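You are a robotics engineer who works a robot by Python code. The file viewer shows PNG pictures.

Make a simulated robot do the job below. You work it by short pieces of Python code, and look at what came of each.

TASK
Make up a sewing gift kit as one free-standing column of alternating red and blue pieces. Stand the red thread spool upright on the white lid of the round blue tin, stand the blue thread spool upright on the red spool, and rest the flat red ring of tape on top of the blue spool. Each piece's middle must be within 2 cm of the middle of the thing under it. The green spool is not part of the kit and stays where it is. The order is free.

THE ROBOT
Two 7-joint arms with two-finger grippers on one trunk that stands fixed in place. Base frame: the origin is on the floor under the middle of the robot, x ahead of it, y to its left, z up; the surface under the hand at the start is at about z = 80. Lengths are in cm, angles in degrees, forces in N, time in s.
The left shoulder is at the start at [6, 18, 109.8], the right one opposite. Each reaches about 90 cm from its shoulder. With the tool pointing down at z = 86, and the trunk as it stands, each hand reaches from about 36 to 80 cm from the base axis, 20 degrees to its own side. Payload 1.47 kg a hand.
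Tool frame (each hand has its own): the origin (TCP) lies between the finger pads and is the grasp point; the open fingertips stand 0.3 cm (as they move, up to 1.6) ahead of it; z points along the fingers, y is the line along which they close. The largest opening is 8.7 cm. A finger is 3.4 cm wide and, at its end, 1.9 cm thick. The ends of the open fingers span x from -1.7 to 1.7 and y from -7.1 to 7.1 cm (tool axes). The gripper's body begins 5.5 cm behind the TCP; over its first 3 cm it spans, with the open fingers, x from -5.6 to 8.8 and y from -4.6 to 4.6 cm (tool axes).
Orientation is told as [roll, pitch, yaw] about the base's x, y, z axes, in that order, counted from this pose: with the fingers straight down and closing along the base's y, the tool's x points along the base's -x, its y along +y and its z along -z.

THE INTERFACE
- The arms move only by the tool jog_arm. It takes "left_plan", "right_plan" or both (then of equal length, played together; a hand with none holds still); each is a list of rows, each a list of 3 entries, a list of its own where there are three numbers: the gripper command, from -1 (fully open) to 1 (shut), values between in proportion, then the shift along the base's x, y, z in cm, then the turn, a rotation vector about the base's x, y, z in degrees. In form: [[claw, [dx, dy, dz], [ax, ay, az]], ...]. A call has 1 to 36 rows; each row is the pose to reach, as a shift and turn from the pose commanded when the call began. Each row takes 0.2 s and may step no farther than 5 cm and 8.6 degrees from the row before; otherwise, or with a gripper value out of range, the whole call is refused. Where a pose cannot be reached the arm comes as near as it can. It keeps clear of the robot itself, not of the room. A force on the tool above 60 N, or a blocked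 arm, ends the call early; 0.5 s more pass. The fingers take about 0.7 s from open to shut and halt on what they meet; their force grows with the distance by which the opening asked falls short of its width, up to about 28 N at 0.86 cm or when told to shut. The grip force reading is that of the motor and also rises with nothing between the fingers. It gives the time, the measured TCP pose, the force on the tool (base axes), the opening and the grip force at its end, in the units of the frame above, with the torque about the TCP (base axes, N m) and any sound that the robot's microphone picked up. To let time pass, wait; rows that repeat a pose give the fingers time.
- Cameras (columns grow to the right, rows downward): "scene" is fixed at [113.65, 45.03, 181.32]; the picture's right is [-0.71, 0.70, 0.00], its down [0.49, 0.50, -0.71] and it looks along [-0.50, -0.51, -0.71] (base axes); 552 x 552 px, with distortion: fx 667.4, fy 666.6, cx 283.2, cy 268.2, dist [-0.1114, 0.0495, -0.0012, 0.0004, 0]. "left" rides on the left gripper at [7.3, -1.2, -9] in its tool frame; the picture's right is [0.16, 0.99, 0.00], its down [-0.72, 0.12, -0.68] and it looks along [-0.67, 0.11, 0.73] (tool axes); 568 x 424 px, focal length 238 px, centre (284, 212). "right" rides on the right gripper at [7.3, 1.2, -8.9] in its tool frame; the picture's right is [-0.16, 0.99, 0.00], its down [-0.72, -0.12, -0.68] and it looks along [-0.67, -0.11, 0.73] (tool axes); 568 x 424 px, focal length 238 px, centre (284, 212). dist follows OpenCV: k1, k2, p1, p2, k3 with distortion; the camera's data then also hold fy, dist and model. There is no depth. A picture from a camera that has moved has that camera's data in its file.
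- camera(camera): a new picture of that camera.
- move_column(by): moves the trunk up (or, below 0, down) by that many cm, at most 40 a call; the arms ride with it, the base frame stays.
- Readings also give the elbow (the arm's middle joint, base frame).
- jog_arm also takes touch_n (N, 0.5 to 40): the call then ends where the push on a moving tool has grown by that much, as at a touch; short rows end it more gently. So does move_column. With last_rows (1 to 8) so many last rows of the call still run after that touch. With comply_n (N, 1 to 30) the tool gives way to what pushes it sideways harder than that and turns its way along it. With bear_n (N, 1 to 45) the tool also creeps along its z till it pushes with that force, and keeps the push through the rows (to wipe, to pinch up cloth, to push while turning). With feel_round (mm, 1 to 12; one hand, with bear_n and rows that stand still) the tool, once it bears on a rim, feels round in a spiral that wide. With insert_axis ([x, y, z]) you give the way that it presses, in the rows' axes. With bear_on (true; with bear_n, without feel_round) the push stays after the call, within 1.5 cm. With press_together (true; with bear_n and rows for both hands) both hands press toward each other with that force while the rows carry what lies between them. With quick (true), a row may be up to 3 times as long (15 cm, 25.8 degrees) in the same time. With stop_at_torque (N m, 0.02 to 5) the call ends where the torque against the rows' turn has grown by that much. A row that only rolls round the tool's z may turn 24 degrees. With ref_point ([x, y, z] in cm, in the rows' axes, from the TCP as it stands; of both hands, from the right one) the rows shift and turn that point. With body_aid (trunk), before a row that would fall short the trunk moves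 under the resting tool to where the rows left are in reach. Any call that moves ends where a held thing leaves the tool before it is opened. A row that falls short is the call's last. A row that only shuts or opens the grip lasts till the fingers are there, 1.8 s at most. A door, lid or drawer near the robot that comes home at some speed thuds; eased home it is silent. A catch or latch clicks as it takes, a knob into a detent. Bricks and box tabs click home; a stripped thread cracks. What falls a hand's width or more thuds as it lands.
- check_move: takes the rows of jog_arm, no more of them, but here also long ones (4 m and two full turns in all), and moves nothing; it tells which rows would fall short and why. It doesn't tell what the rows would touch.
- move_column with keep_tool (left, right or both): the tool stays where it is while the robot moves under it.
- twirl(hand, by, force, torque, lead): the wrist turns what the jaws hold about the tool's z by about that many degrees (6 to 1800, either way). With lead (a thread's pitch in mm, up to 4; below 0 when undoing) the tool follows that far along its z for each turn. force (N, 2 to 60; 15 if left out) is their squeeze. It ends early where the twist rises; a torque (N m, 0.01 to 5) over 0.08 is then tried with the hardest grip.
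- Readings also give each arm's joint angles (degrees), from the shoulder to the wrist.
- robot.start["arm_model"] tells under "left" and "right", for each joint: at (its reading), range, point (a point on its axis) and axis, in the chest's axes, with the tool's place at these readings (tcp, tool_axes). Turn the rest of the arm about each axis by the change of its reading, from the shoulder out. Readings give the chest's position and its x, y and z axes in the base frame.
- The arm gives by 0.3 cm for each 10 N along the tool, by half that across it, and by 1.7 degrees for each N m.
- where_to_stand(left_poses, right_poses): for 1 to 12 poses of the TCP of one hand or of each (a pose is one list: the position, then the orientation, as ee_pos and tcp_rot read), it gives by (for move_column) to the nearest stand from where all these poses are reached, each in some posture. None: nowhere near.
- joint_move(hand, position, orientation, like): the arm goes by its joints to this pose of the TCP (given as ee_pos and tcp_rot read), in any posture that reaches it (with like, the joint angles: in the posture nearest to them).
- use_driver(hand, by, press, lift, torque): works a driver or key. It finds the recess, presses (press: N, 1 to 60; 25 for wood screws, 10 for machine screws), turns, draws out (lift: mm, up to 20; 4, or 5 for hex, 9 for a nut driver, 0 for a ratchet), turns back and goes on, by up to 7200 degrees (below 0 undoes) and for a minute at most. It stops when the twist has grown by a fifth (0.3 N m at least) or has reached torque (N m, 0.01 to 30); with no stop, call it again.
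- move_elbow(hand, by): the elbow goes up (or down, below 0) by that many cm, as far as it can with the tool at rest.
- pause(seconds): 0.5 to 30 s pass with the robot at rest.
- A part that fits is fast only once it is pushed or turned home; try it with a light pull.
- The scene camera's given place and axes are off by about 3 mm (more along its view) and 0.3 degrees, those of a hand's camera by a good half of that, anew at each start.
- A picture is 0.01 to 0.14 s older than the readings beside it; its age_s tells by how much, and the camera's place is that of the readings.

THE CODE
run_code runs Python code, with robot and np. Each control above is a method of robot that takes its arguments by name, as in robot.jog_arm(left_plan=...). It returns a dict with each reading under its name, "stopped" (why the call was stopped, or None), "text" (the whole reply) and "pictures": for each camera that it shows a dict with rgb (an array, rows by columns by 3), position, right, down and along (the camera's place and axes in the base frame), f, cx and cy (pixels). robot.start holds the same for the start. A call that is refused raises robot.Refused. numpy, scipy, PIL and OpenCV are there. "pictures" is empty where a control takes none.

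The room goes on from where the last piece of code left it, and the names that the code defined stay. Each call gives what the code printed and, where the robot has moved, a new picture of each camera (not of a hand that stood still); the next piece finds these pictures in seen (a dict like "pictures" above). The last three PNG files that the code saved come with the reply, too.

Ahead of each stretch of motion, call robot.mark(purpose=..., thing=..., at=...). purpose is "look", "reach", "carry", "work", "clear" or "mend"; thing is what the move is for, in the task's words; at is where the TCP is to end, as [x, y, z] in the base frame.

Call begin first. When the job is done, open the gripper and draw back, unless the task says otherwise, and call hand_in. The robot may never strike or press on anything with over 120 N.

Request:
begin()

```text
The code runs in /workdir/runs/start0.
t: 0.0
left_ee_pos: [61.44, 5.85, 113.77]
left_tcp_rot: [0.1, 0.0, 0.1]
left_contact_force: [-0.3, -0.6, -0.1]
left_wrist_torque: [-0.02, 0.01, 0.0]
left_width: 8.69
left_grasp_force: 0.0
left_joint angles: [-22.3, 39.3, -5.5, 71.3, -16.0, 76.5, 22.7]
left_elbow: [30.11, 17.92, 137.84]
right_ee_pos: [50.07, -42.38, 109.02]
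right_tcp_rot: [0.0, 0.0, 0.0]
right_contact_force: [-0.2, 1.2, 0.5]
right_wrist_torque: [-0.02, 0.02, 0.04]
right_width: 8.68
right_grasp_force: 0.1
right_joint angles: [13.6, 17.2, -9.0, 93.0, -17.8, 63.4, -14.8]
right_elbow: [20.01, -33.13, 140.04]
trunk travel left (down, up): [-9.8, 13.2]
chest position: [3.03, -0.1, 109.92]
chest axes: [[1.0, 0.0, 0.0], [0.0, 1.0, 0.0], [0.0, 0.0, 1.0]]
at 0 s; pictures: scene, right, left
```

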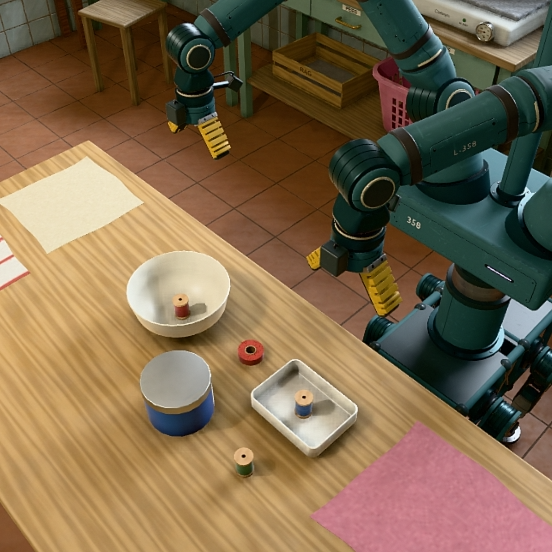

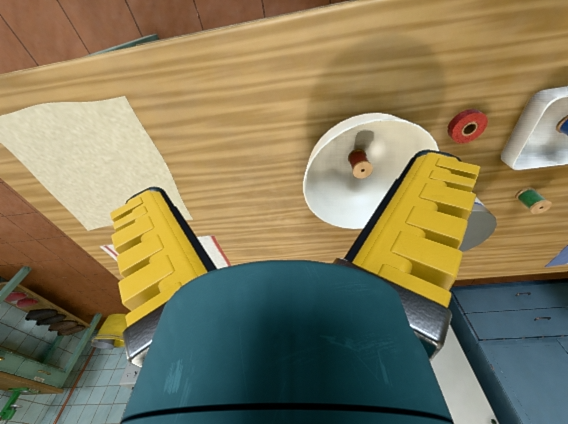

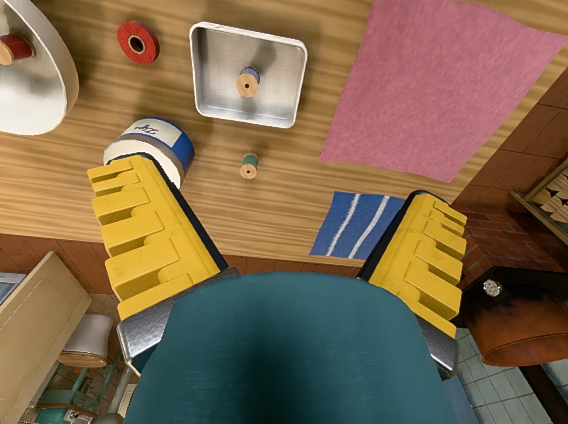

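```python
import numpy as np, cv2
from PIL import Image
S=robot.start
print(S.keys())
P=S['pictures']
for k,p in P.items():
    print(k,{a:(b if a!='rgb' else b.shape) for a,b in p.items()})
print(S['arm_model'])
def crop(p,x0,y0,x1,y1,s,name,grid=10):
    im=p['rgb'][y0:y1,x0:x1]
    im=cv2.resize(im,None,fx=s,fy=s,interpolation=cv2.INTER_CUBIC).copy()
    if grid:
        for x in range((x0//grid+1)*grid,x1,grid):
            X=int((x-x0+.5)*s)
            cv2.line(im,(X,0),(X,6),(0,0,0),1)
            if x%(2*grid)==0: cv2.putText(im,str(x),(X-12,18),0,.4,(0,0,0),1)
        for y in range((y0//grid+1)*grid,y1,grid):
            Y=int((y-y0+.5)*s)
            cv2.line(im,(0,Y),(6,Y),(0,0,0),1)
            if y%(2*grid)==0: cv2.putText(im,str(y),(8,Y+4),0,.4,(0,0,0),1)
    Image.fromarray(im).save(name)
crop(P['scene'],115,240,375,490,4,'a.png')
crop(P['left'],0,0,320,210,4,'b.png')
crop(P['right'],290,80,568,260,4,'c.png')
```

```text
dict_keys(['stopped', 'text', 't', 'left_ee_pos', 'left_tcp_rot', 'left_contact_force', 'left_wrist_torque', 'left_width', 'left_grasp_force', 'left_joint angles', 'left_elbow', 'right_ee_pos', 'right_tcp_rot', 'right_contact_force', 'right_wrist_torque', 'right_width', 'right_grasp_force', 'right_joint angles', 'right_elbow', 'trunk travel left (down, up)', 'chest position', 'chest axes', 'pictures', 'arm_model'])
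scene {'position': array([113.65,  45.03, 181.32]), 'right': array([-0.7144,  0.6997,  0.    ]), 'down': array([ 0.4939,  0.5043, -0.7083]), 'along': array([-0.4956, -0.506 , -0.7059]), 'f': 667.4, 'cx': 283.2, 'cy': 268.2, 'fy': 666.6, 'dist': array([-0.1114,  0.0495, -0.0012,  0.0004,  0.    ]), 'model': 'radial', 'age_s': 0.107, 'rgb': (552, 552, 3)}
right {'position': array([ 42.79, -41.15, 117.96]), 'right': array([0.1583, 0.9874, 0.0012]), 'down': array([ 0.7234, -0.1168,  0.6804]), 'along': array([ 0.672 , -0.1068, -0.7328]), 'f': 238.3, 'cx': 284.0, 'cy': 212.0, 'age_s': 0.051, 'rgb': (424, 568, 3)}
left {'position': array([ 54.03,   4.54, 122.65]), 'right': array([-1.592e-01,  9.872e-01,  2.000e-04]), 'down': array([0.724 , 0.1166, 0.6798]), 'along': array([ 0.6712,  0.1084, -0.7334]), 'f': 238.3, 'cx': 284.0, 'cy': 212.0, 'age_s': 0.02, 'rgb': (424, 568, 3)}
{'left': {'at': [-22.35, 39.29, -5.45, 71.26, -16.05, 76.46, 22.65], 'range': [[-129.0, 129.0], [-84.0, 118.0], [-147.0, 147.0], [2.0, 147.0], [-164.0, 164.0], [-115.0, 115.0], [-172.0, 172.0]], 'point': [[3.0, 12.29, -15.56], [3.0, 17.97, 0.0], [9.4, 18.4, 8.84], [27.13, 17.86, 27.51], [37.96, 14.47, 28.5], [58.46, 5.91, 23.15], [58.46, 5.91, 16.15]], 'axis': [[0.0, 0.3429, 0.9394], [0.3802, 0.8688, -0.3172], [-0.5857, -0.0392, -0.8096], [0.3105, 0.9118, -0.2688], [-0.8972, 0.3745, 0.2341], [0.3852, 0.9228, 0.0], [0.0, 0.0, 1.0]], 'slides': [False, False, False, False, False, False, False], 'tcp': [58.46, 5.91, 3.91], 'tool_axes': [[-1.0, 0.0001, 0.0], [0.0001, 1.0, 0.0], [0.0, 0.0, -1.0]]}, 'right': {'at': [13.56, 17.19, -8.96, 93.03, -17.84, 63.41, -14.85], 'range': [[-129.0, 129.0], [-84.0, 118.0], [-147.0, 147.0], [2.0, 147.0], [-164.0, 164.0], [-115.0, 115.0], [-172.0, 172.0]], 'point': [[3.0, -12.29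, -15.56], [3.0, -17.97, 0.0], [6.14, -22.26, 9.54], [16.76, -33.2, 30.29], [27.31, -37.18, 28.67], [47.06, -42.42, 18.45], [47.06, -42.42, 11.45]], 'axis': [[0.0, 0.3429, -0.9394], [0.2345, 0.9132, 0.3333], [0.2873, -0.3927, 0.8737], [0.3763, 0.885, 0.2741], [0.8644, -0.2289, -0.4477], [0.2561, 0.9667, 0.0001], [0.0, 0.0001, -1.0]], 'slides': [False, False, False, False, False, False, False], 'tcp': [47.06, -42.41, -0.79], 'tool_axes': [[-1.0, -0.0001, 0.0], [-0.0001, 1.0, 0.0001], [0.0, 0.0001, -1.0]]}}
at 0 s; pictures: a.png, b.png, c.png
```

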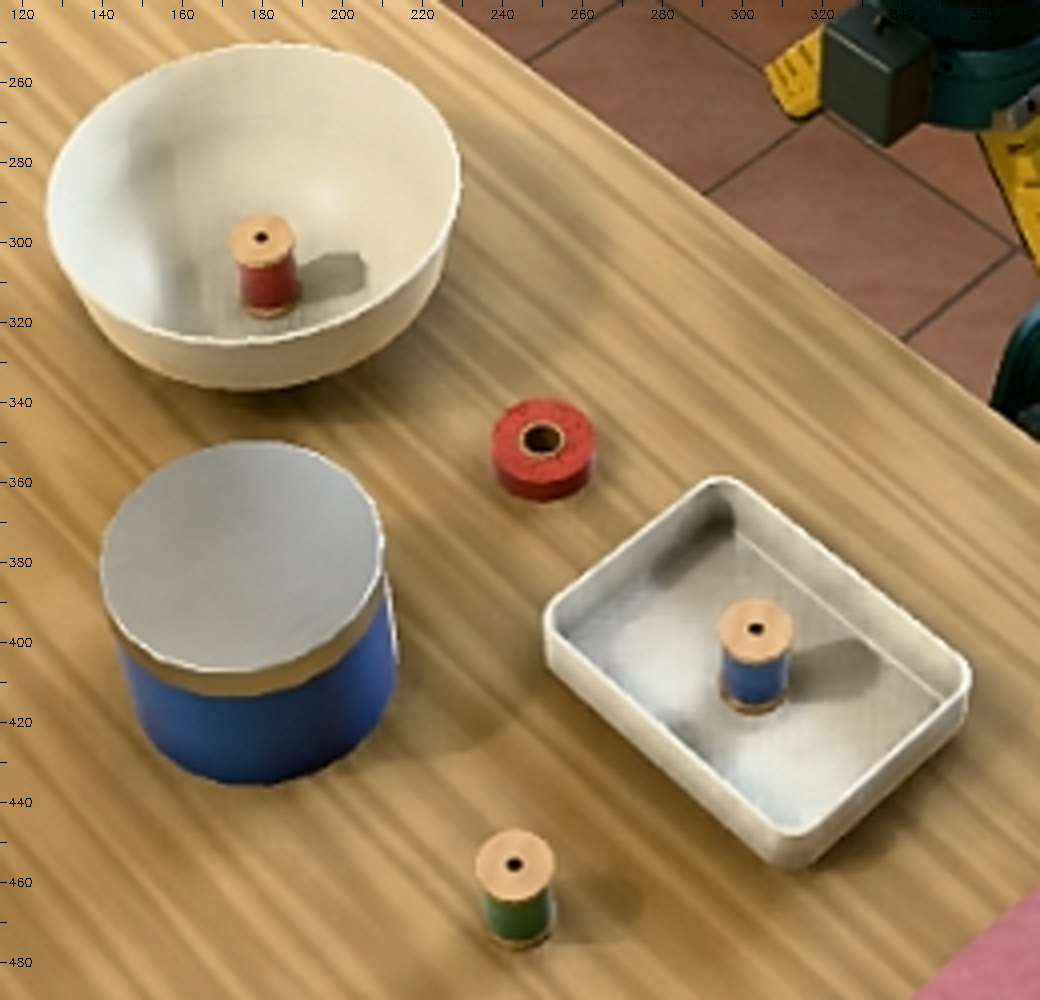

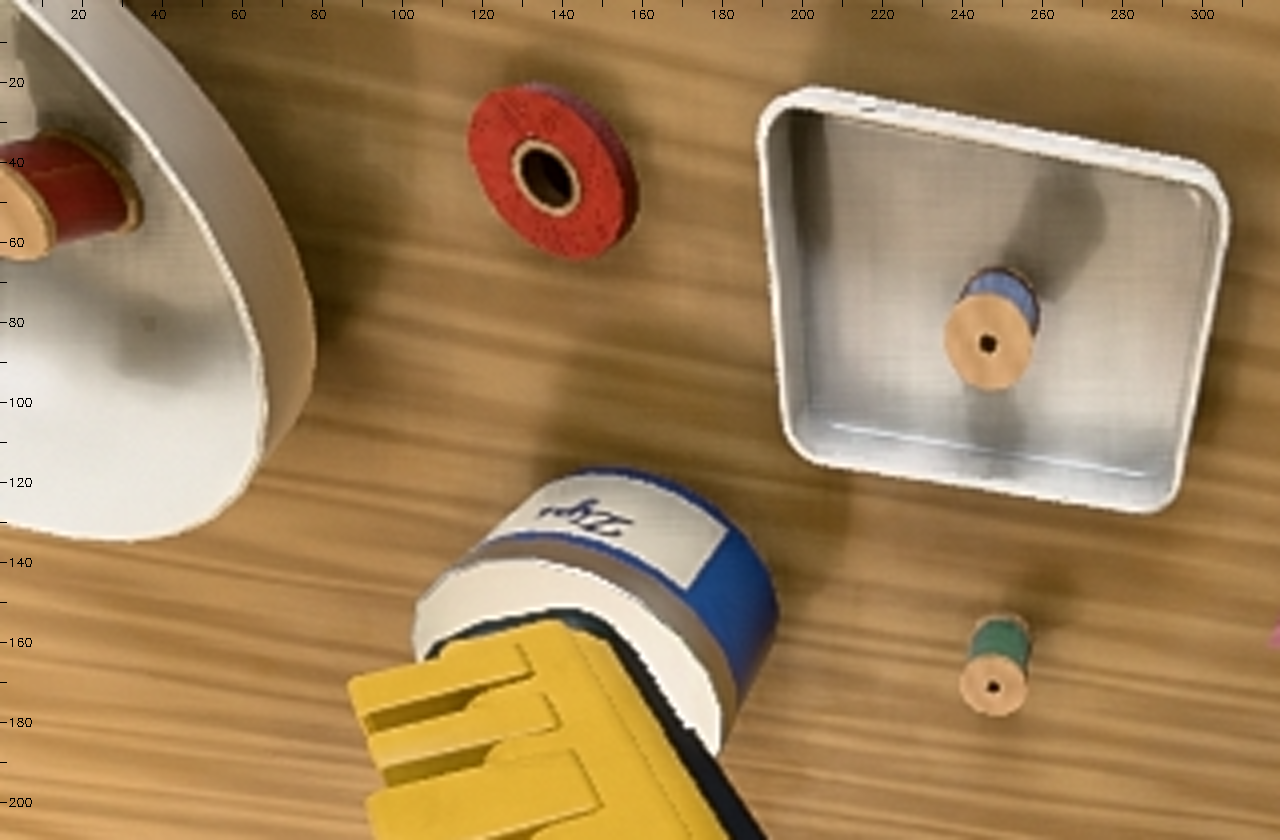

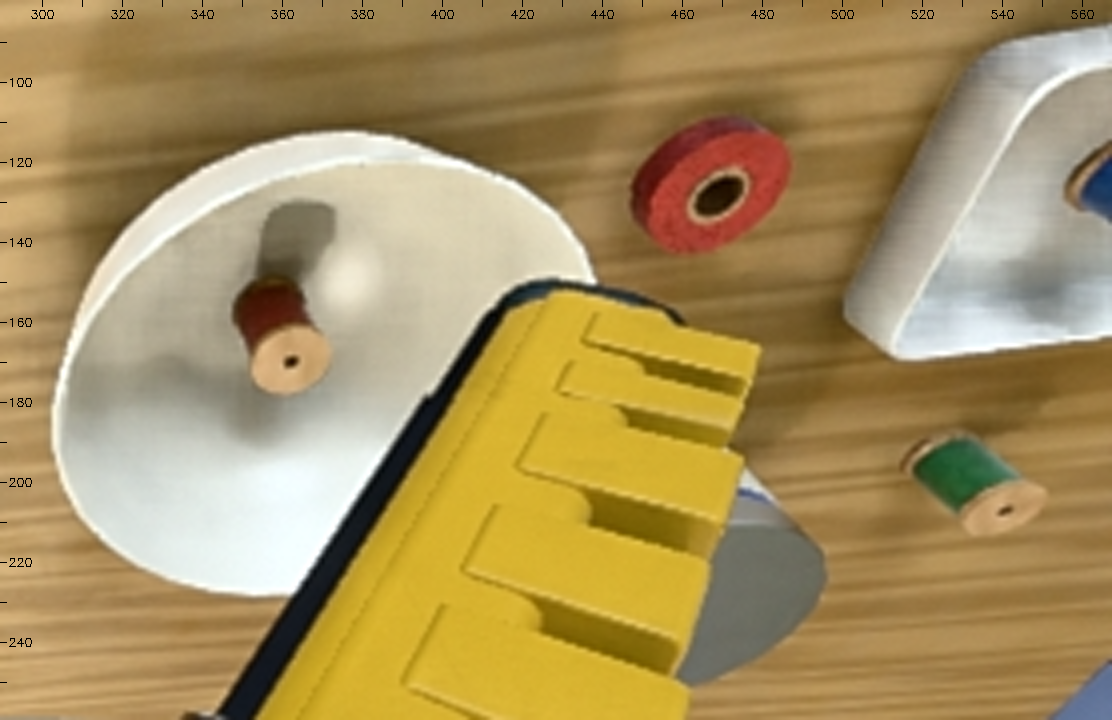

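```python
from scipy.optimize import least_squares
def ray(p,u,v):
    if 'dist' in p:
        K=np.array([[p['f'],0,p['cx']],[0,p['fy'],p['cy']],[0,0,1]])
        x,y=cv2.undistortPoints(np.array([[[u,v]]],float),K,np.array(p['dist']))[0,0]
    else:
        x=(u-p['cx'])/p['f'];y=(v-p['cy'])/p['f']
    d=p['along']+x*p['right']+y*p['down']
    return np.array(p['position']),d/np.linalg.norm(d)
def proj(p,X):
    X=np.atleast_2d(X)-p['position']
    c=np.stack([X@p['right'],X@p['down'],X@p['along']],1)
    if 'dist' in p:
        K=np.array([[p['f'],0,p['cx']],[0,p['fy'],p['cy']],[0,0,1]])
        return cv2.projectPoints(c,np.zeros(3),np.zeros(3),K,np.array(p['dist']))[0][:,0]
    return np.stack([p['cx']+p['f']*c[:,0]/c[:,2],p['cy']+p['f']*c[:,1]/c[:,2]],1)
def tri(obs):
    A=np.zeros((3,3));b=np.zeros(3);rs=[]
    for p,(u,v) in obs:
        o,d=ray(p,u,v);M=np.eye(3)-np.outer(d,d);A+=M;b+=M@o;rs.append((o,M))
    X=np.linalg.solve(A,b)
    return X.round(2),[round(np.linalg.norm(M@(X-o)),2) for o,M in rs]
def onz(p,uv,z):
    o,d=ray(p,*uv);return (o+d*(z-o[2])/d[2]).round(2)
sc,L,R=P['scene'],P['left'],P['right']
a=lambda X,Y:(115+X/4-.5,240+Y/4-.5)
b=lambda X,Y:(X/4-.5,Y/4-.5)
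c=lambda X,Y:(290+X/4-.5,80+Y/4-.5)
print('red',tri([(sc,a(261,237)),(R,c(291,361))]))
print('blue',tri([(sc,a(755.5,628.5)),(L,b(988,343.5))]))
print('green',tri([(sc,a(514,864.5)),(L,b(993.5,686.5)),(R,c(1005,510))]))
print('tape',tri([(sc,a(542,439)),(L,b(546,177)),(R,c(719,195))]))
def fitcirc(obs,x0):
    def f(q):
        r=[]
        for p,pts in obs:
            for uv in pts:
                o,d=ray(p,*uv);X=o+d*(q[2]-o[2])/d[2]
                r.append(np.hypot(X[0]-q[0],X[1]-q[1])-q[3])
        return r
    s=least_squares(f,x0);return s.x.round(2),np.round(s.fun,2)
print('tin',fitcirc([(sc,[a(*q) for q in [(101,570),(112,520),(160,465),(250,440),(320,456),(372,505),(385,550),(365,610),(310,656),(235,672),(165,655),(120,620)]]),
 (L,[b(*q) for q in [(414,625),(425,592),(470,562),(530,558),(600,577),(660,620),(705,680),(722,735)]]),
 (R,[c(*q) for q in [(825,580),(805,540),(790,628),(740,664),(700,684)]])],[70,-12,88,6]))
print('bowl',fitcirc([(sc,[a(*q) for q in [(47,210),(75,135),(160,65),(275,42),(380,68),(445,130),(461,185),(430,265),(350,323),(240,344),(140,325),(70,272)]]),
 (R,[c(*q) for q in [(52,430),(70,345),(140,250),(240,185),(360,158),(480,170),(560,215),(100,535),(180,583),(260,596)]]),
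 (L,[b(*q) for q in [(40,15),(120,115),(200,225),(258,340),(267,420),(240,495),(130,541)]])],[57,-27,88,10]))
print('tape top',fitcirc([(sc,[a(*q) for q in [(491,442),(505,411),(543,398),(580,411),(595,440)]]),
 (L,[b(*q) for q in [(468,140),(480,102),(515,86),(560,99),(603,145),(624,205),(610,245),(575,259),(520,237),(483,190)]]),
 (R,[c(*q) for q in [(791,165),(770,132),(720,135),(670,170),(647,215),(685,253),(740,235),(778,200)]])],[56,-11,82,2.5]))
```

```text
red (array([ 66.2 , -32.06,  84.77]), [np.float64(0.28), np.float64(0.28)])
blue (array([65.04,  0.58, 84.22]), [np.float64(0.15), np.float64(0.15)])
green (array([80.05,  1.8 , 84.3 ]), [np.float64(0.28), np.float64(0.21), np.float64(0.23)])
tape (array([ 63.01, -15.2 ,  81.69]), [np.float64(0.35), np.float64(0.25), np.float64(0.23)])
tin (array([ 80.09, -15.29,  88.84,   6.08]), array([ 0.01,  0.02,  0.12, -0.11, -0.3 , -0.31, -0.12,  0.05,  0.13,
        0.01, -0.14, -0.07, -0.04,  0.08,  0.17,  0.2 ,  0.23, -0.03,
       -0.25, -0.11,  0.28,  0.07,  0.02, -0.02,  0.11]))
bowl (array([ 66.12, -32.19,  88.42,   9.89]), array([ 0.25,  0.14,  0.34,  0.15, -0.21, -0.33, -0.09,  0.17,  0.28,
        0.14,  0.08,  0.11, -0.22, -0.13,  0.01,  0.12,  0.07,  0.2 ,
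        0.39, -0.35, -0.18,  0.02,  0.06, -0.29, -0.26, -0.06, -0.13,
       -0.15, -0.1 ]))
tape top (array([ 62.95, -15.17,  81.71,   2.49]), array([ 0.31,  0.12, -0.22, -0.49, -0.33,  0.14,  0.2 ,  0.22,  0.23,
        0.07, -0.02, -0.14, -0.18, -0.09, -0.02,  0.15,  0.08,  0.02,
       -0.09, -0.14, -0.05,  0.07,  0.17]))
at 0 s; pictures: none, as the robot has not moved
```

```python
crop(sc,150,20,260,170,7,'a.png')
crop(sc,290,190,420,330,7,'b.png')
print(proj(sc,R['position']),proj(sc,L['position']),proj(sc,S['right_ee_pos']),proj(sc,S['left_ee_pos']))
p0=np.array(S['right_ee_pos'])
for th in [0,8,10,12,14,16,20]:
  for z in [92,99]:
    r=robot.check_move(right_plan=[[-1,list(np.array([80.1,-15.3,z])-p0),[0,-th,0]]])
    print(th,z,r['text'])
```

```text
[[231.32115671  88.26541798]] [[386.95264492 207.8007195 ]] [[200.7961215  141.20651741]] [[353.75601612 284.59230731]]
0 92 right hand would fall short: row 1 (row 1: the arm is stretched; short by 5.4 cm and 0.0 degrees; no clear posture reaches the last pose from here; it does with the tool turned by [0.0, -30.0, 0.0] degrees about the base axes; with body_aid the robot looks for a place from which the rows are in reach)
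0 99 right hand would fall short: row 1 (row 1: the arm is stretched; short by 5.9 cm and 0.0 degrees; no clear posture reaches the last pose from here; it does with the tool turned by [0.0, -30.0, 0.0] degrees about the base axes; with body_aid the robot looks for a place from which the rows are in reach)
8 92 right hand would fall short: row 1 (row 1: the arm is stretched; short by 1.6 cm and 0.0 degrees; no clear posture reaches the last pose from here; it does with the tool turned by [21.0, -21.0, 3.0] degrees about the base axes; with body_aid the robot looks for a place from which the rows are in reach)
8 99 right hand would fall short: row 1 (row 1: the arm is stretched; short by 2.3 cm and 0.0 degrees; no clear posture reaches the last pose from here; it does with the tool turned by [21.0, -21.0, 3.0] degrees about the base axes; with body_aid the robot looks for a place from which the rows are in reach)
10 92 right hand would fall short: row 1 (row 1: the arm is stretched; short by 0.5 cm and 0.0 degrees; no clear posture reaches the last pose from here; it does with the tool turned by [21.0, -21.0, 4.0] degrees about the base axes; with body_aid the robot looks for a place from which the rows are in reach)
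10 99 right hand would fall short: row 1 (row 1: the arm is stretched; short by 1.2 cm and 0.0 degrees; no clear posture reaches the last pose from here; it does with the tool turned by [21.0, -21.0, 4.0] degrees about the base axes; with body_aid the robot looks for a place from which the rows are in reach)
12 92 every row is in reach
12 99 every row is in reach
14 92 every row is in reach
14 99 every row is in reach
16 92 every row is in reach
16 99 every row is in reach
20 92 every row is in reach
20 99 every row is in reach
at 0 s; pictures: scene, a.png, b.png
```

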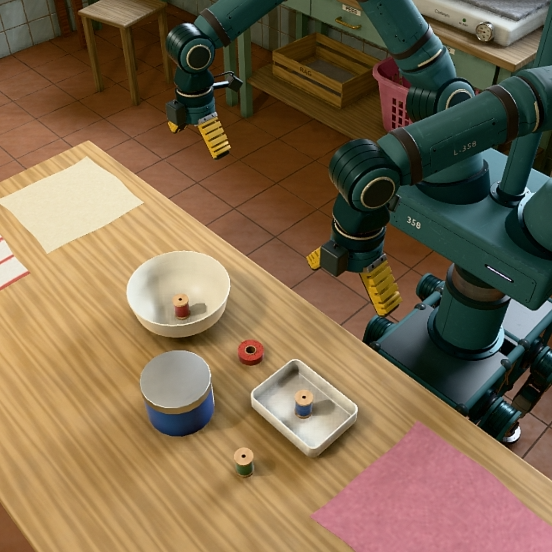

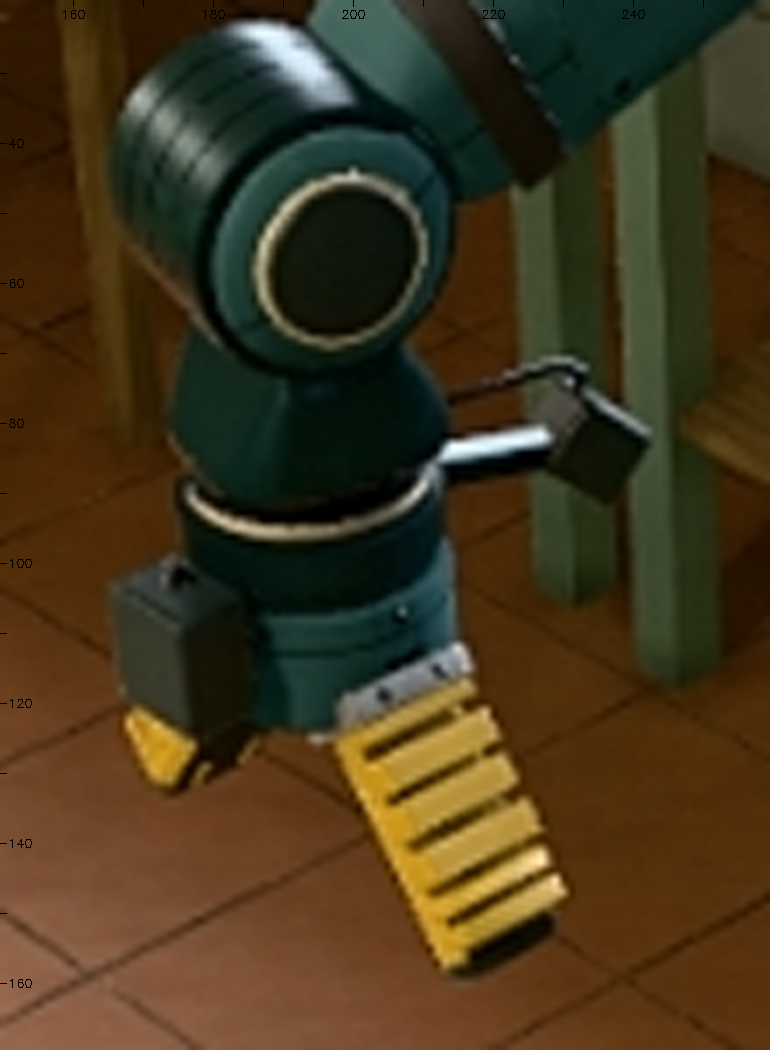

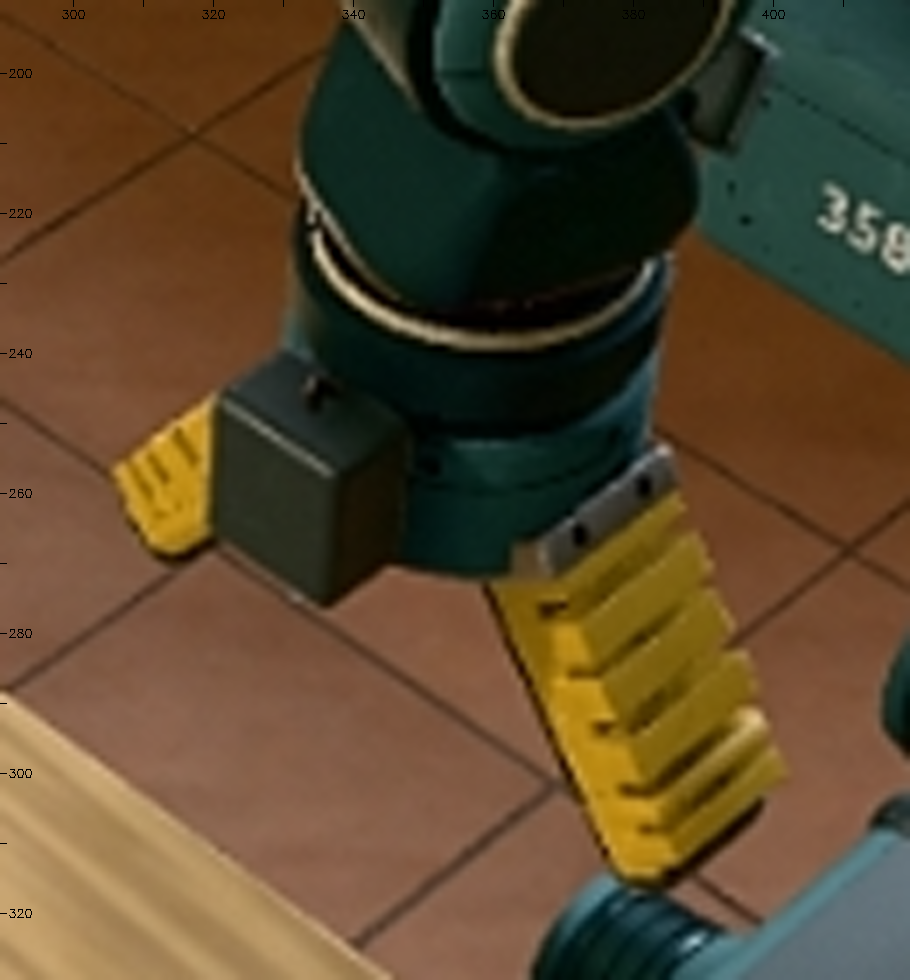

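```python
crop(R,90,130,500,380,3,'a.png')
crop(sc,225,330,325,485,7,'b.png')
crop(sc,160,285,205,330,16,'c.png')
from scipy.spatial.transform import Rotation as Rot
R0=np.diag([-1.,1,-1])
def toolR(rpy): return Rot.from_euler('xyz',rpy,degrees=True).as_matrix()@R0
def ontoolx(p,uv,pos,rpy,x=1.7):
    o,d=ray(p,*uv);M=toolR(rpy);o=M.T@(o-np.array(pos));d=M.T@d
    return (o+d*(x-o[0])/d[0]).round(2)
for uv in [(163,190),(216,268),(414,155),(344,258),(478,166),(112,214)]:
    print(uv,ontoolx(R,uv,S['right_ee_pos'],S['right_tcp_rot']))
pl=np.array(S['left_ee_pos'])
for th in [30,35,40,45]:
    rv=Rot.from_euler('xyz',[0,-th,-24],degrees=True).as_rotvec(degrees=True)
    print(th,robot.check_move(left_plan=[[-1,list(np.array([80.1,-15.3,97])-pl),list(rv)]])['text'])
```

```text
(163, 190) [ 1.7  -5.12 -0.47]
(216, 268) [ 1.7  -1.68 -4.93]
(414, 155) [ 1.7   5.61 -0.41]
(344, 258) [ 1.7   2.01 -5.  ]
(478, 166) [ 1.7   7.3  -1.66]
(112, 214) [ 1.7  -6.89 -1.74]
30 left hand would fall short: row 1 (row 1: the arm is stretched; short by 2.5 cm and 3.0 degrees; no clear posture reaches the last pose from here; it does with the tool turned by [-12.0, -27.0, 0.0] degrees about the base axes; with body_aid the robot looks for a place from which the rows are in reach)
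35 every row is in reach
40 every row is in reach
45 every row is in reach
at 0 s; pictures: scene, a.png, b.png, c.png
```

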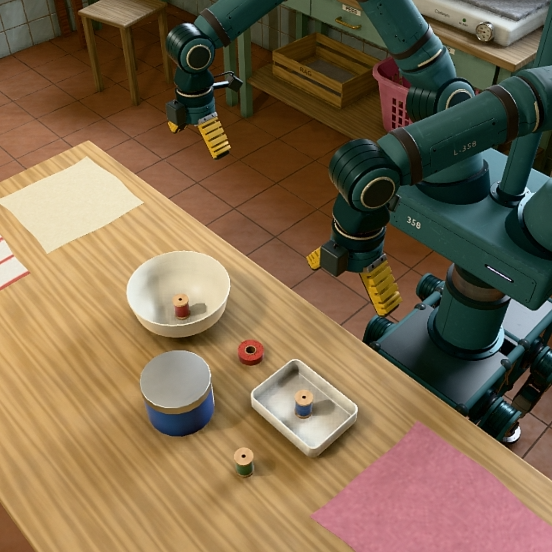

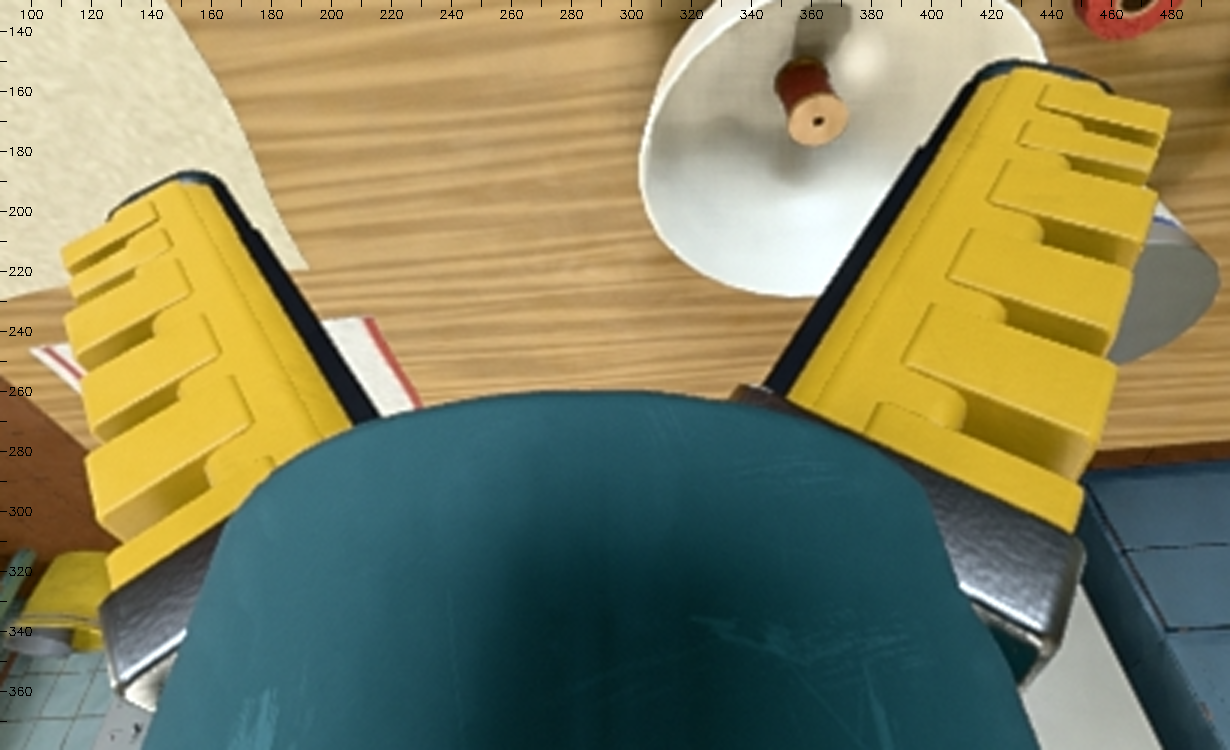

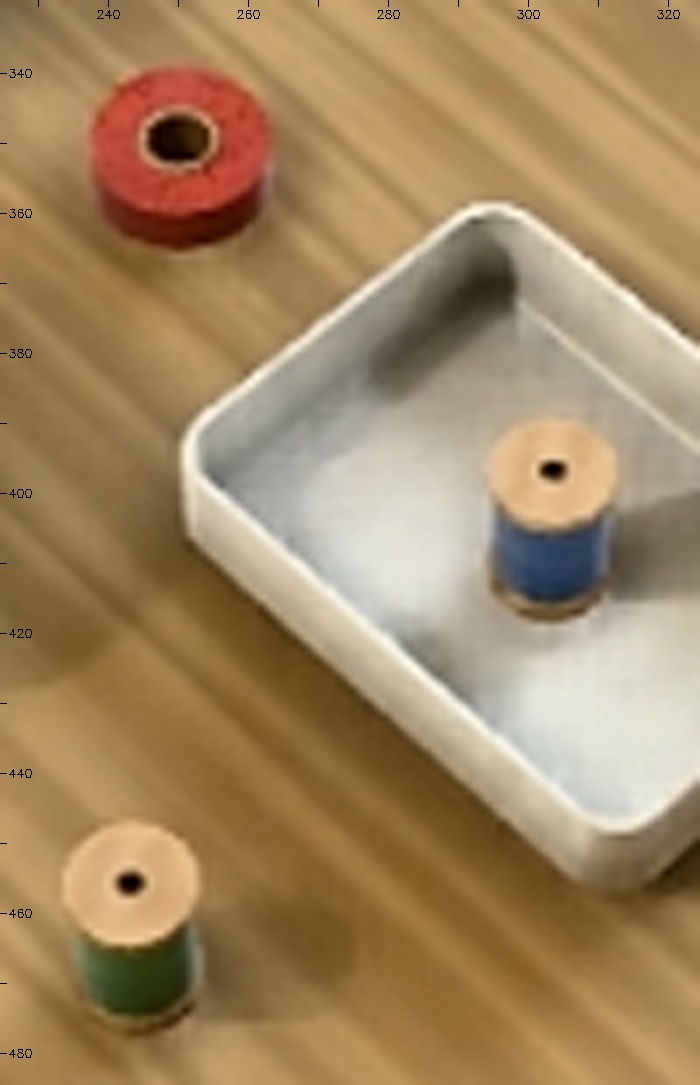

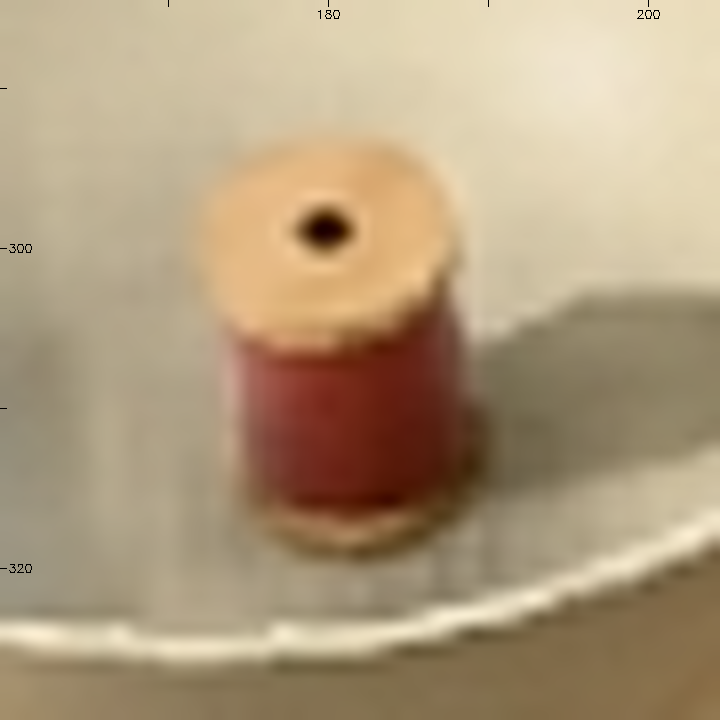

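```python
from scipy.interpolate import PchipInterpolator, CubicSpline
from scipy.spatial.transform import Slerp
ST={h:dict(pos=np.array(S[h+'_ee_pos']),rot=np.array([0.,0,0]),claw=-1.) for h in('left','right')}
def cl(w): return float(np.clip(1-2*w/8.7,-1,1))
def rows(h,pts,rot=None,claw=None,v=14,n=None,rspan=(0,1),cspan=(0,1),blend=3.0):
    s=ST[h];W=[s['pos']]+[np.array(q,float) for q in pts]
    path=[W[0]]
    for i in range(1,len(W)-1):
        d0=W[i]-W[i-1];d1=W[i+1]-W[i];l0,l1=np.linalg.norm(d0),np.linalg.norm(d1)
        A=W[i]-d0/l0*min(blend,l0*.5);B=W[i]+d1/l1*min(blend,l1*.5)
        for t in np.linspace(0,1,12): path.append((1-t)**2*A+2*t*(1-t)*W[i]+t*t*B)
    path.append(W[-1]);path=np.array(path)
    d=np.r_[0,np.cumsum(np.linalg.norm(np.diff(path,axis=0),axis=1))]
    r0=Rot.from_euler('xyz',s['rot'],degrees=True);r1=Rot.from_euler('xyz',s['rot'] if rot is None else rot,degrees=True)
    rv=(r1*r0.inv()).as_rotvec(degrees=True)
    if n is None: n=int(max(3,np.ceil(d[-1]/v/.2),np.ceil(np.linalg.norm(rv)/(rspan[1]-rspan[0])/5)))
    c1=s['claw'] if claw is None else claw
    out=[]
    for i in range(1,n+1):
        t=i/n;u=t*t*(3-2*t)
        p=np.array([np.interp(u*d[-1],d,path[:,k]) for k in range(3)])
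        ur=np.clip((u-rspan[0])/(rspan[1]-rspan[0]),0,1);uc=np.clip((u-cspan[0])/(cspan[1]-cspan[0]),0,1)
        out.append([float(s['claw']+(c1-s['claw'])*uc),[float(x) for x in p-W[0]],[float(x) for x in rv*ur]])
    return out
def run(plans,**kw):
    r=robot.jog_arm(**{h+'_plan':p for h,p in plans.items()},**kw)
    for h,p in plans.items():
        s=ST[h]
        if r['stopped']:
            s['pos']=np.array(r[h+'_ee_pos'])
            if np.linalg.norm(p[-1][2])>1e-6: s['rot']=np.array(r[h+'_tcp_rot'])
        else:
            s['pos']=s['pos']+p[-1][1]
            s['rot']=(Rot.from_rotvec(p[-1][2],degrees=True)*Rot.from_euler('xyz',s['rot'],degrees=True)).as_euler('xyz',degrees=True)
        s['claw']=p[-1][0]
        print(h,'cmd',s['pos'].round(2),{k[len(h)+1:]:v for k,v in r.items() if k.startswith(h+'_')})
    print('stopped:',r['stopped'],'t',r['t'],'chest',r.get('chest position'),{k:v for k,v in r.items() if 'sound' in k})
    return r
e=lambda X,Y:(225+X/7-.5,330+Y/7-.5)
g=lambda X,Y:(160+X/16-.5,285+Y/16-.5)
def dims(top,l,r_,bot):
    D=np.linalg.norm(onz(sc,l,top[2])-onz(sc,r_,top[2]))
    f=sc['position'][:2]-top[:2];f/=np.linalg.norm(f)
    zs=np.arange(77,90,.02);pp=proj(sc,np.array([[*(top[:2]+f*D/2),z] for z in zs]))
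    return round(D,2),round(zs[np.argmin(abs(pp[:,1]-bot[1]))],2)
print('red',dims(onz(sc,g(325,229),84.77),g(197,240),g(457,230),g(355,560)))
print('blue',dims(onz(sc,e(553,470),84.22),e(488,470),e(618,470),e(548,620)))
print('green',dims(onz(sc,e(130,882),84.3),e(62,882),e(200,882),e(140,1035)))
print('tape',dims(onz(sc,e(179,138),81.7),e(89,140),e(272,140),e(183,248)))
print('tin',dims(np.array([80.09,-15.29,88.84]),a(101,570),a(386,545),a(265,785)))
print('tray corners',[onz(sc,a(*q),83.3) for q in [(722,477),(545,622),(790,836),(971,680)]],[onz(L,b(*q),83.3) for q in [(770,110),(795,455),(1170,508),(1222,185)]])
pl=rows('right',[[65.8,-32.3,97],[66.2,-32.06,91]],rot=[0,-15,0],claw=cl(5.4))
print(robot.check_move(right_plan=pl)['text'])
robot.mark(purpose='reach',thing='red thread spool',at=[66.2,-32.1,84.0])
r=run({'right':pl})
```

```text
red (np.float64(3.19), np.float64(80.36))
blue (np.float64(3.22), np.float64(79.92))
green (np.float64(3.2), np.float64(79.88))
tape (np.float64(4.94), np.float64(80.06))
tin (np.float64(12.06), np.float64(79.58))
tray corners [array([59.78, -6.88, 83.3 ]), array([70.98, -6.67, 83.3 ]), array([70.94,  8.2 , 83.3 ]), array([59.91,  8.41, 83.3 ])] [array([59.35, -6.79, 83.3 ]), array([70.64, -6.9 , 83.3 ]), array([70.38,  8.55, 83.3 ]), array([58.99,  8.26, 83.3 ])]
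every row is in reach
right cmd [ 66.2  -32.06  91.  ] {'ee_pos': [66.25, -32.17, 91.05], 'tcp_rot': [-0.3, -14.9, 0.0], 'contact_force': [-0.4, 0.6, -0.1], 'wrist_torque': [0.0, 0.01, 0.01], 'width': 5.48, 'grasp_force': 3.6, 'joint angles': [8.4, 45.4, -7.9, 84.0, -18.6, 32.6, -1.5], 'elbow': [34.43, -30.24, 129.72]}
stopped: None t 2.9 chest [3.03, -0.1, 109.92] {}
at 3 s; pictures: scene, right
```

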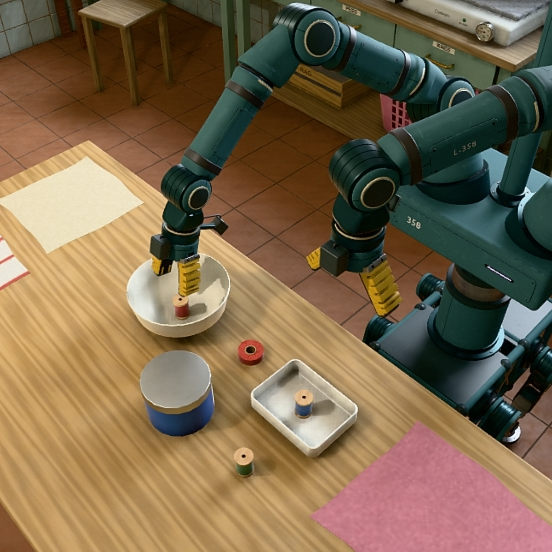

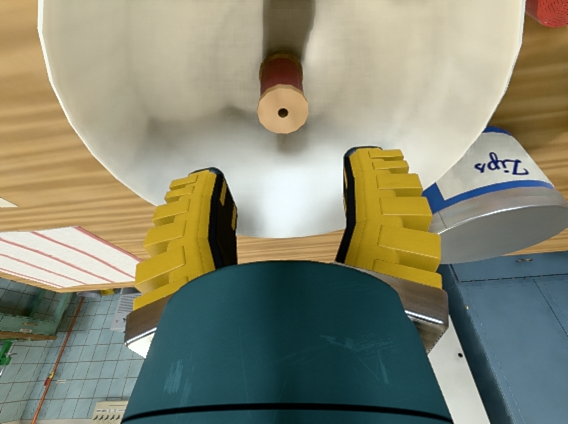

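```python
R1=seen['right'];sc1=seen['scene'];r1=r
crop(R1,180,40,400,270,5,'a.png')
crop(R1,400,110,568,280,6,'b.png')
for uv in [(221,172),(209,235),(215,268),(347,155),(356,220),(345,258)]:
    print(uv,ontoolx(R1,uv,r['right_ee_pos'],r['right_tcp_rot']))
def dark(p,u,v,rad):
    im=p['rgb'].astype(float).mean(2);Y,X=np.mgrid[:im.shape[0],:im.shape[1]]
    m=np.hypot(X-u,Y-v)<=rad;hi=np.percentile(im[m],80);w=np.clip(hi*.85-im,0,None)*m
    return ((w*X).sum()/w.sum(),(w*Y).sum()/w.sum())
h1=dark(R1,283,113,9);h0=dark(R,362.3,169.8,4);hs=dark(sc,179.8,298.8,3.5)
print(h1,h0,hs)
print(tri([(R1,h1),(sc,hs)]),tri([(R1,h1),(R,h0)]),tri([(R1,h1),(sc,hs),(R,h0)]))
print('bowl',fitcirc([(R1,[(39,25),(50,80),(80,138),(120,180),(155,203),(270,238),(330,233),(440,178),(490,120),(520,50)]),(sc,[a(*q) for q in [(47,210),(75,135),(160,65),(275,42),(380,68),(445,130),(461,185),(430,265),(350,323),(240,344),(140,325),(70,272)]])],[66,-32,88,10]))
```

```text
(221, 172) [ 1.7  -2.61  0.25]
(209, 235) [ 1.7  -2.25 -3.62]
(215, 268) [ 1.7  -1.74 -4.97]
(347, 155) [1.7  3.03 0.19]
(356, 220) [ 1.7   2.56 -3.68]
(345, 258) [ 1.7   1.97 -5.05]
(np.float64(282.57085338877425), np.float64(112.21586510591408)) (np.float64(362.35048879275604), np.float64(169.95150242805946)) (np.float64(179.8463176574978), np.float64(298.8788819875777))
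(array([ 66.26, -32.14,  84.68]), [np.float64(0.19), np.float64(0.19)]) (array([ 65.82, -31.95,  85.07]), [np.float64(0.02), np.float64(0.02)]) (array([ 66.19, -32.02,  84.72]), [np.float64(0.1), np.float64(0.3), np.float64(0.22)])
bowl (array([ 66.26, -32.04,  88.44,   9.92]), array([ 0.01, -0.01, -0.07, -0.21, -0.42, -0.12,  0.05,  0.04,  0.1 ,
        0.15,  0.17,  0.15,  0.44,  0.29, -0.09, -0.29, -0.12,  0.05,
        0.09, -0.08, -0.12, -0.03]))
at 3 s; pictures: a.png, b.png
```

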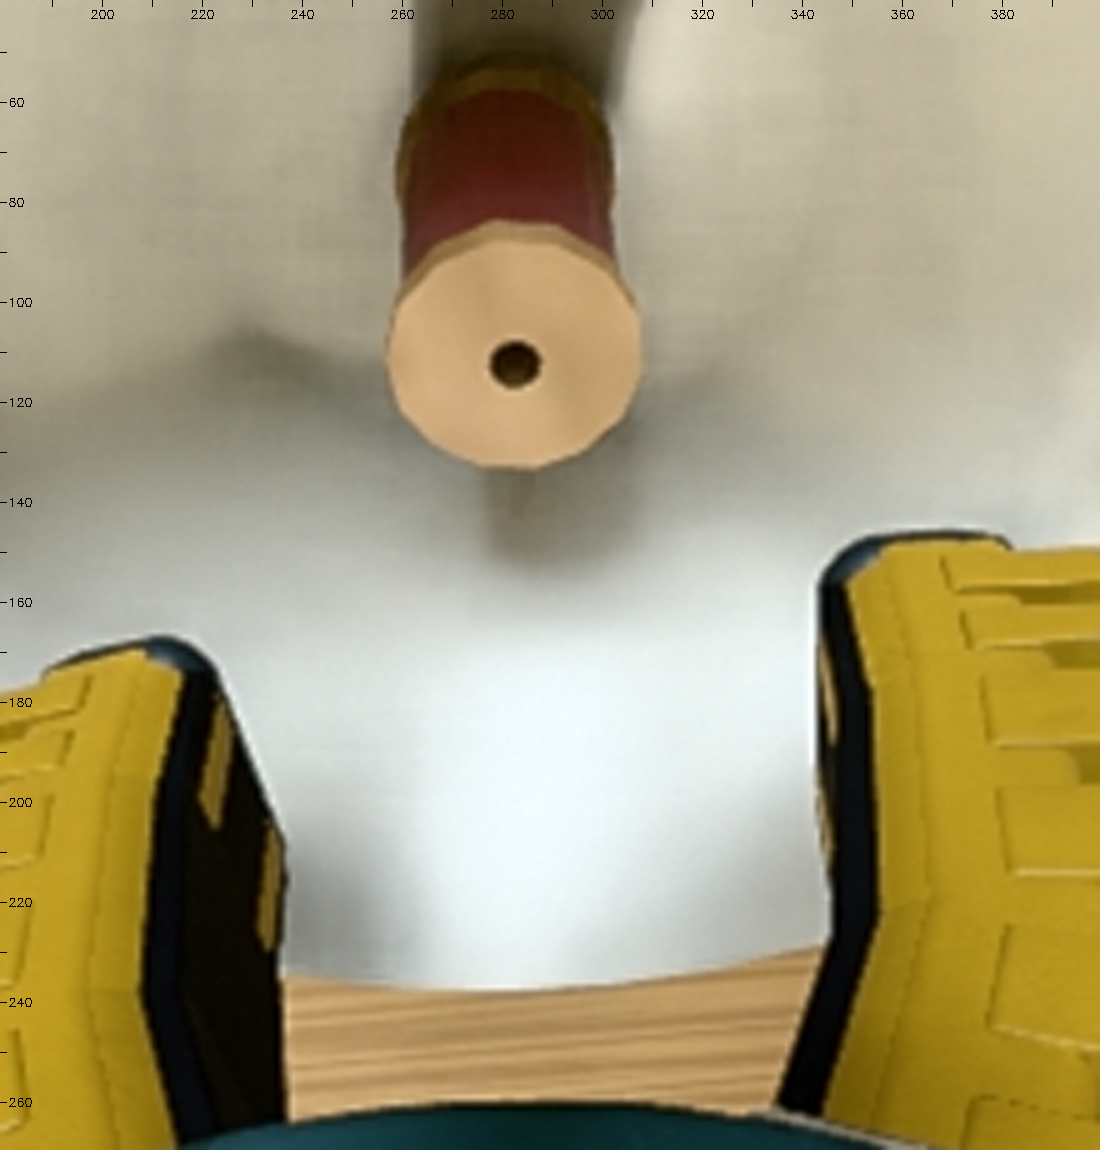

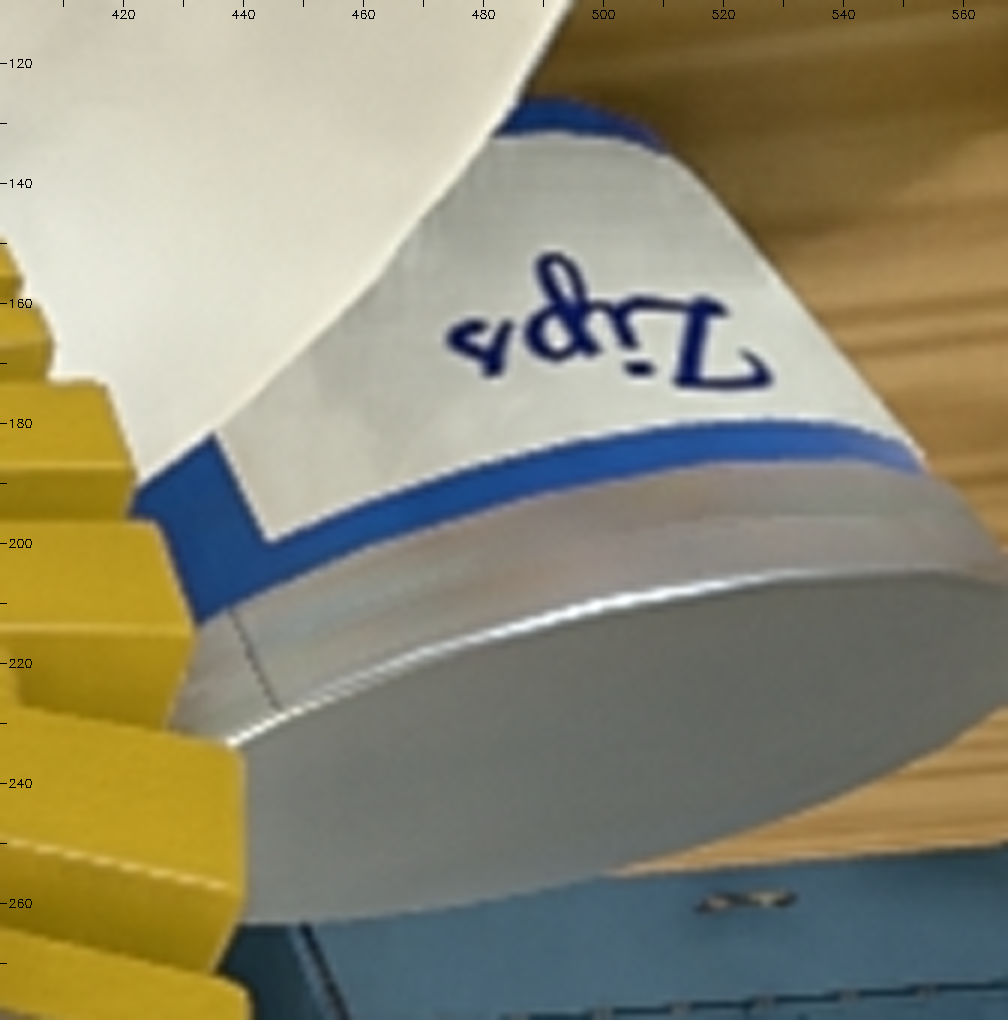

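```python
k=lambda X,Y:(400+X/6-.5,110+Y/6-.5)
tin_sc=[a(*q) for q in [(101,570),(112,520),(160,465),(250,440),(320,456),(372,505),(385,550),(365,610),(310,656),(235,672),(165,655),(120,620)]]
tin_R1=[k(*q) for q in [(235,740),(420,655),(600,605),(780,575),(930,568),(1000,712),(940,752),(780,822),(600,878),(450,908),(300,923)]]
print('tin',fitcirc([(sc,tin_sc),(R1,tin_R1)],[80,-15,88,6]))
print(onz(R1,h1,84.7))
r=run({'right':rows('right',[[66.15,-32.06,83.7]],v=5)},touch_n=6)
if not r['stopped']:
    r=run({'right':[[1,[0,0,0],[0,0,0]]]})
```

```text
tin (array([ 80.11, -15.2 ,  88.86,   6.06]), array([ 0.05,  0.1 ,  0.22, -0.02, -0.25, -0.31, -0.14, -0.  ,  0.06,
       -0.05, -0.16, -0.06, -0.21,  0.12,  0.15,  0.14,  0.16,  0.06,
        0.12,  0.08,  0.11, -0.01, -0.15]))
[ 66.1  -31.98  84.7 ]
right cmd [ 66.15 -32.06  83.7 ] {'ee_pos': [66.06, -32.17, 83.67], 'tcp_rot': [-0.3, -14.9, 0.0], 'contact_force': [0.3, -0.4, 0.6], 'wrist_torque': [-0.02, -0.01, -0.01], 'width': 5.48, 'grasp_force': 3.8, 'joint angles': [10.5, 52.8, -8.7, 83.1, -19.0, 25.5, -1.4], 'elbow': [36.61, -30.53, 125.53]}
stopped: None t 6.3 chest [3.04, -0.11, 109.92] {}
right cmd [ 66.15 -32.06  83.7 ] {'ee_pos': [66.09, -32.19, 83.9], 'tcp_rot': [-0.3, -14.8, 0.0], 'contact_force': [0.4, 0.4, 3.0], 'mean force': [-0.26, 0.01, 2.13], 'wrist_torque': [-0.01, 0.0, 0.0], 'width': 2.13, 'grasp_force': 30.0, 'joint angles': [10.4, 52.7, -8.7, 83.1, -19.0, 25.8, -1.4], 'elbow': [36.79, -30.34, 125.53]}
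stopped: None t 8.2 chest [3.01, -0.09, 109.92] {}
at 8 s; pictures: scene, right
```

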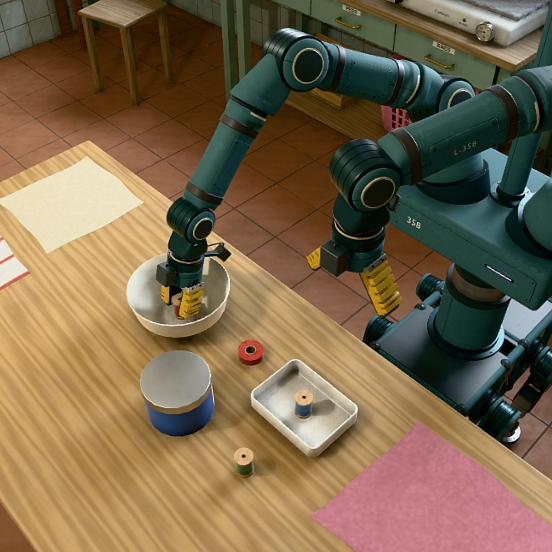

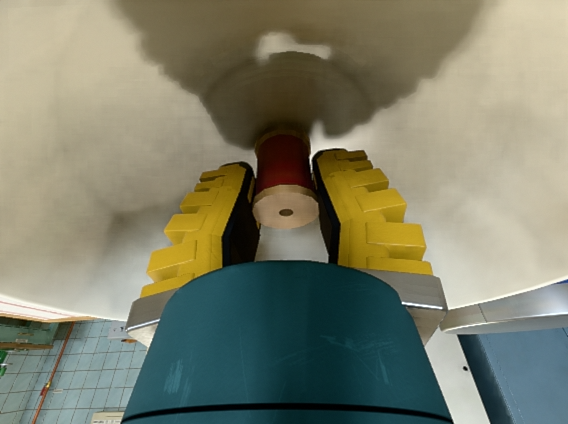

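```python
R2=seen['right'];r2=r
crop(R2,220,110,350,250,7,'a.png')
pl=rows('right',[[66.15,-32.06,96.5],[80.1,-15.2,96.5],[80.1,-15.2,93.8]],v=10,blend=4)
print(robot.check_move(right_plan=pl)['text'])
robot.mark(purpose='carry',thing='red thread spool',at=[80.1,-15.2,92.3])
r=run({'right':pl})
R3=r['pictures']['right'];sc3=r['pictures']['scene'];r3=r
crop(R3,220,110,350,250,7,'b.png')
crop(sc3,120,290,250,440,6,'c.png')
```

```text
every row is in reach
right cmd [ 80.1 -15.2  93.8] {'ee_pos': [80.18, -15.1, 93.78], 'tcp_rot': [-0.3, -14.8, 0.0], 'contact_force': [0.5, -0.1, 0.0], 'wrist_torque': [-0.01, -0.03, 0.02], 'width': 2.07, 'grasp_force': 29.8, 'joint angles': [-4.8, 73.4, -6.9, 32.4, -15.9, 61.0, 7.1], 'elbow': [41.81, -17.57, 117.24]}
stopped: None t 12.2 chest [3.05, -0.1, 109.92] {}
Traceback (most recent call last):
  File "code8", line 8, in <module>
    R3=r['pictures']['right'];sc3=r['pictures']['scene'];r3=r
       ~~~~~~~~~~~~~^^^^^^^^^
KeyError: 'right'
at 12 s; pictures: scene, right, a.png
```

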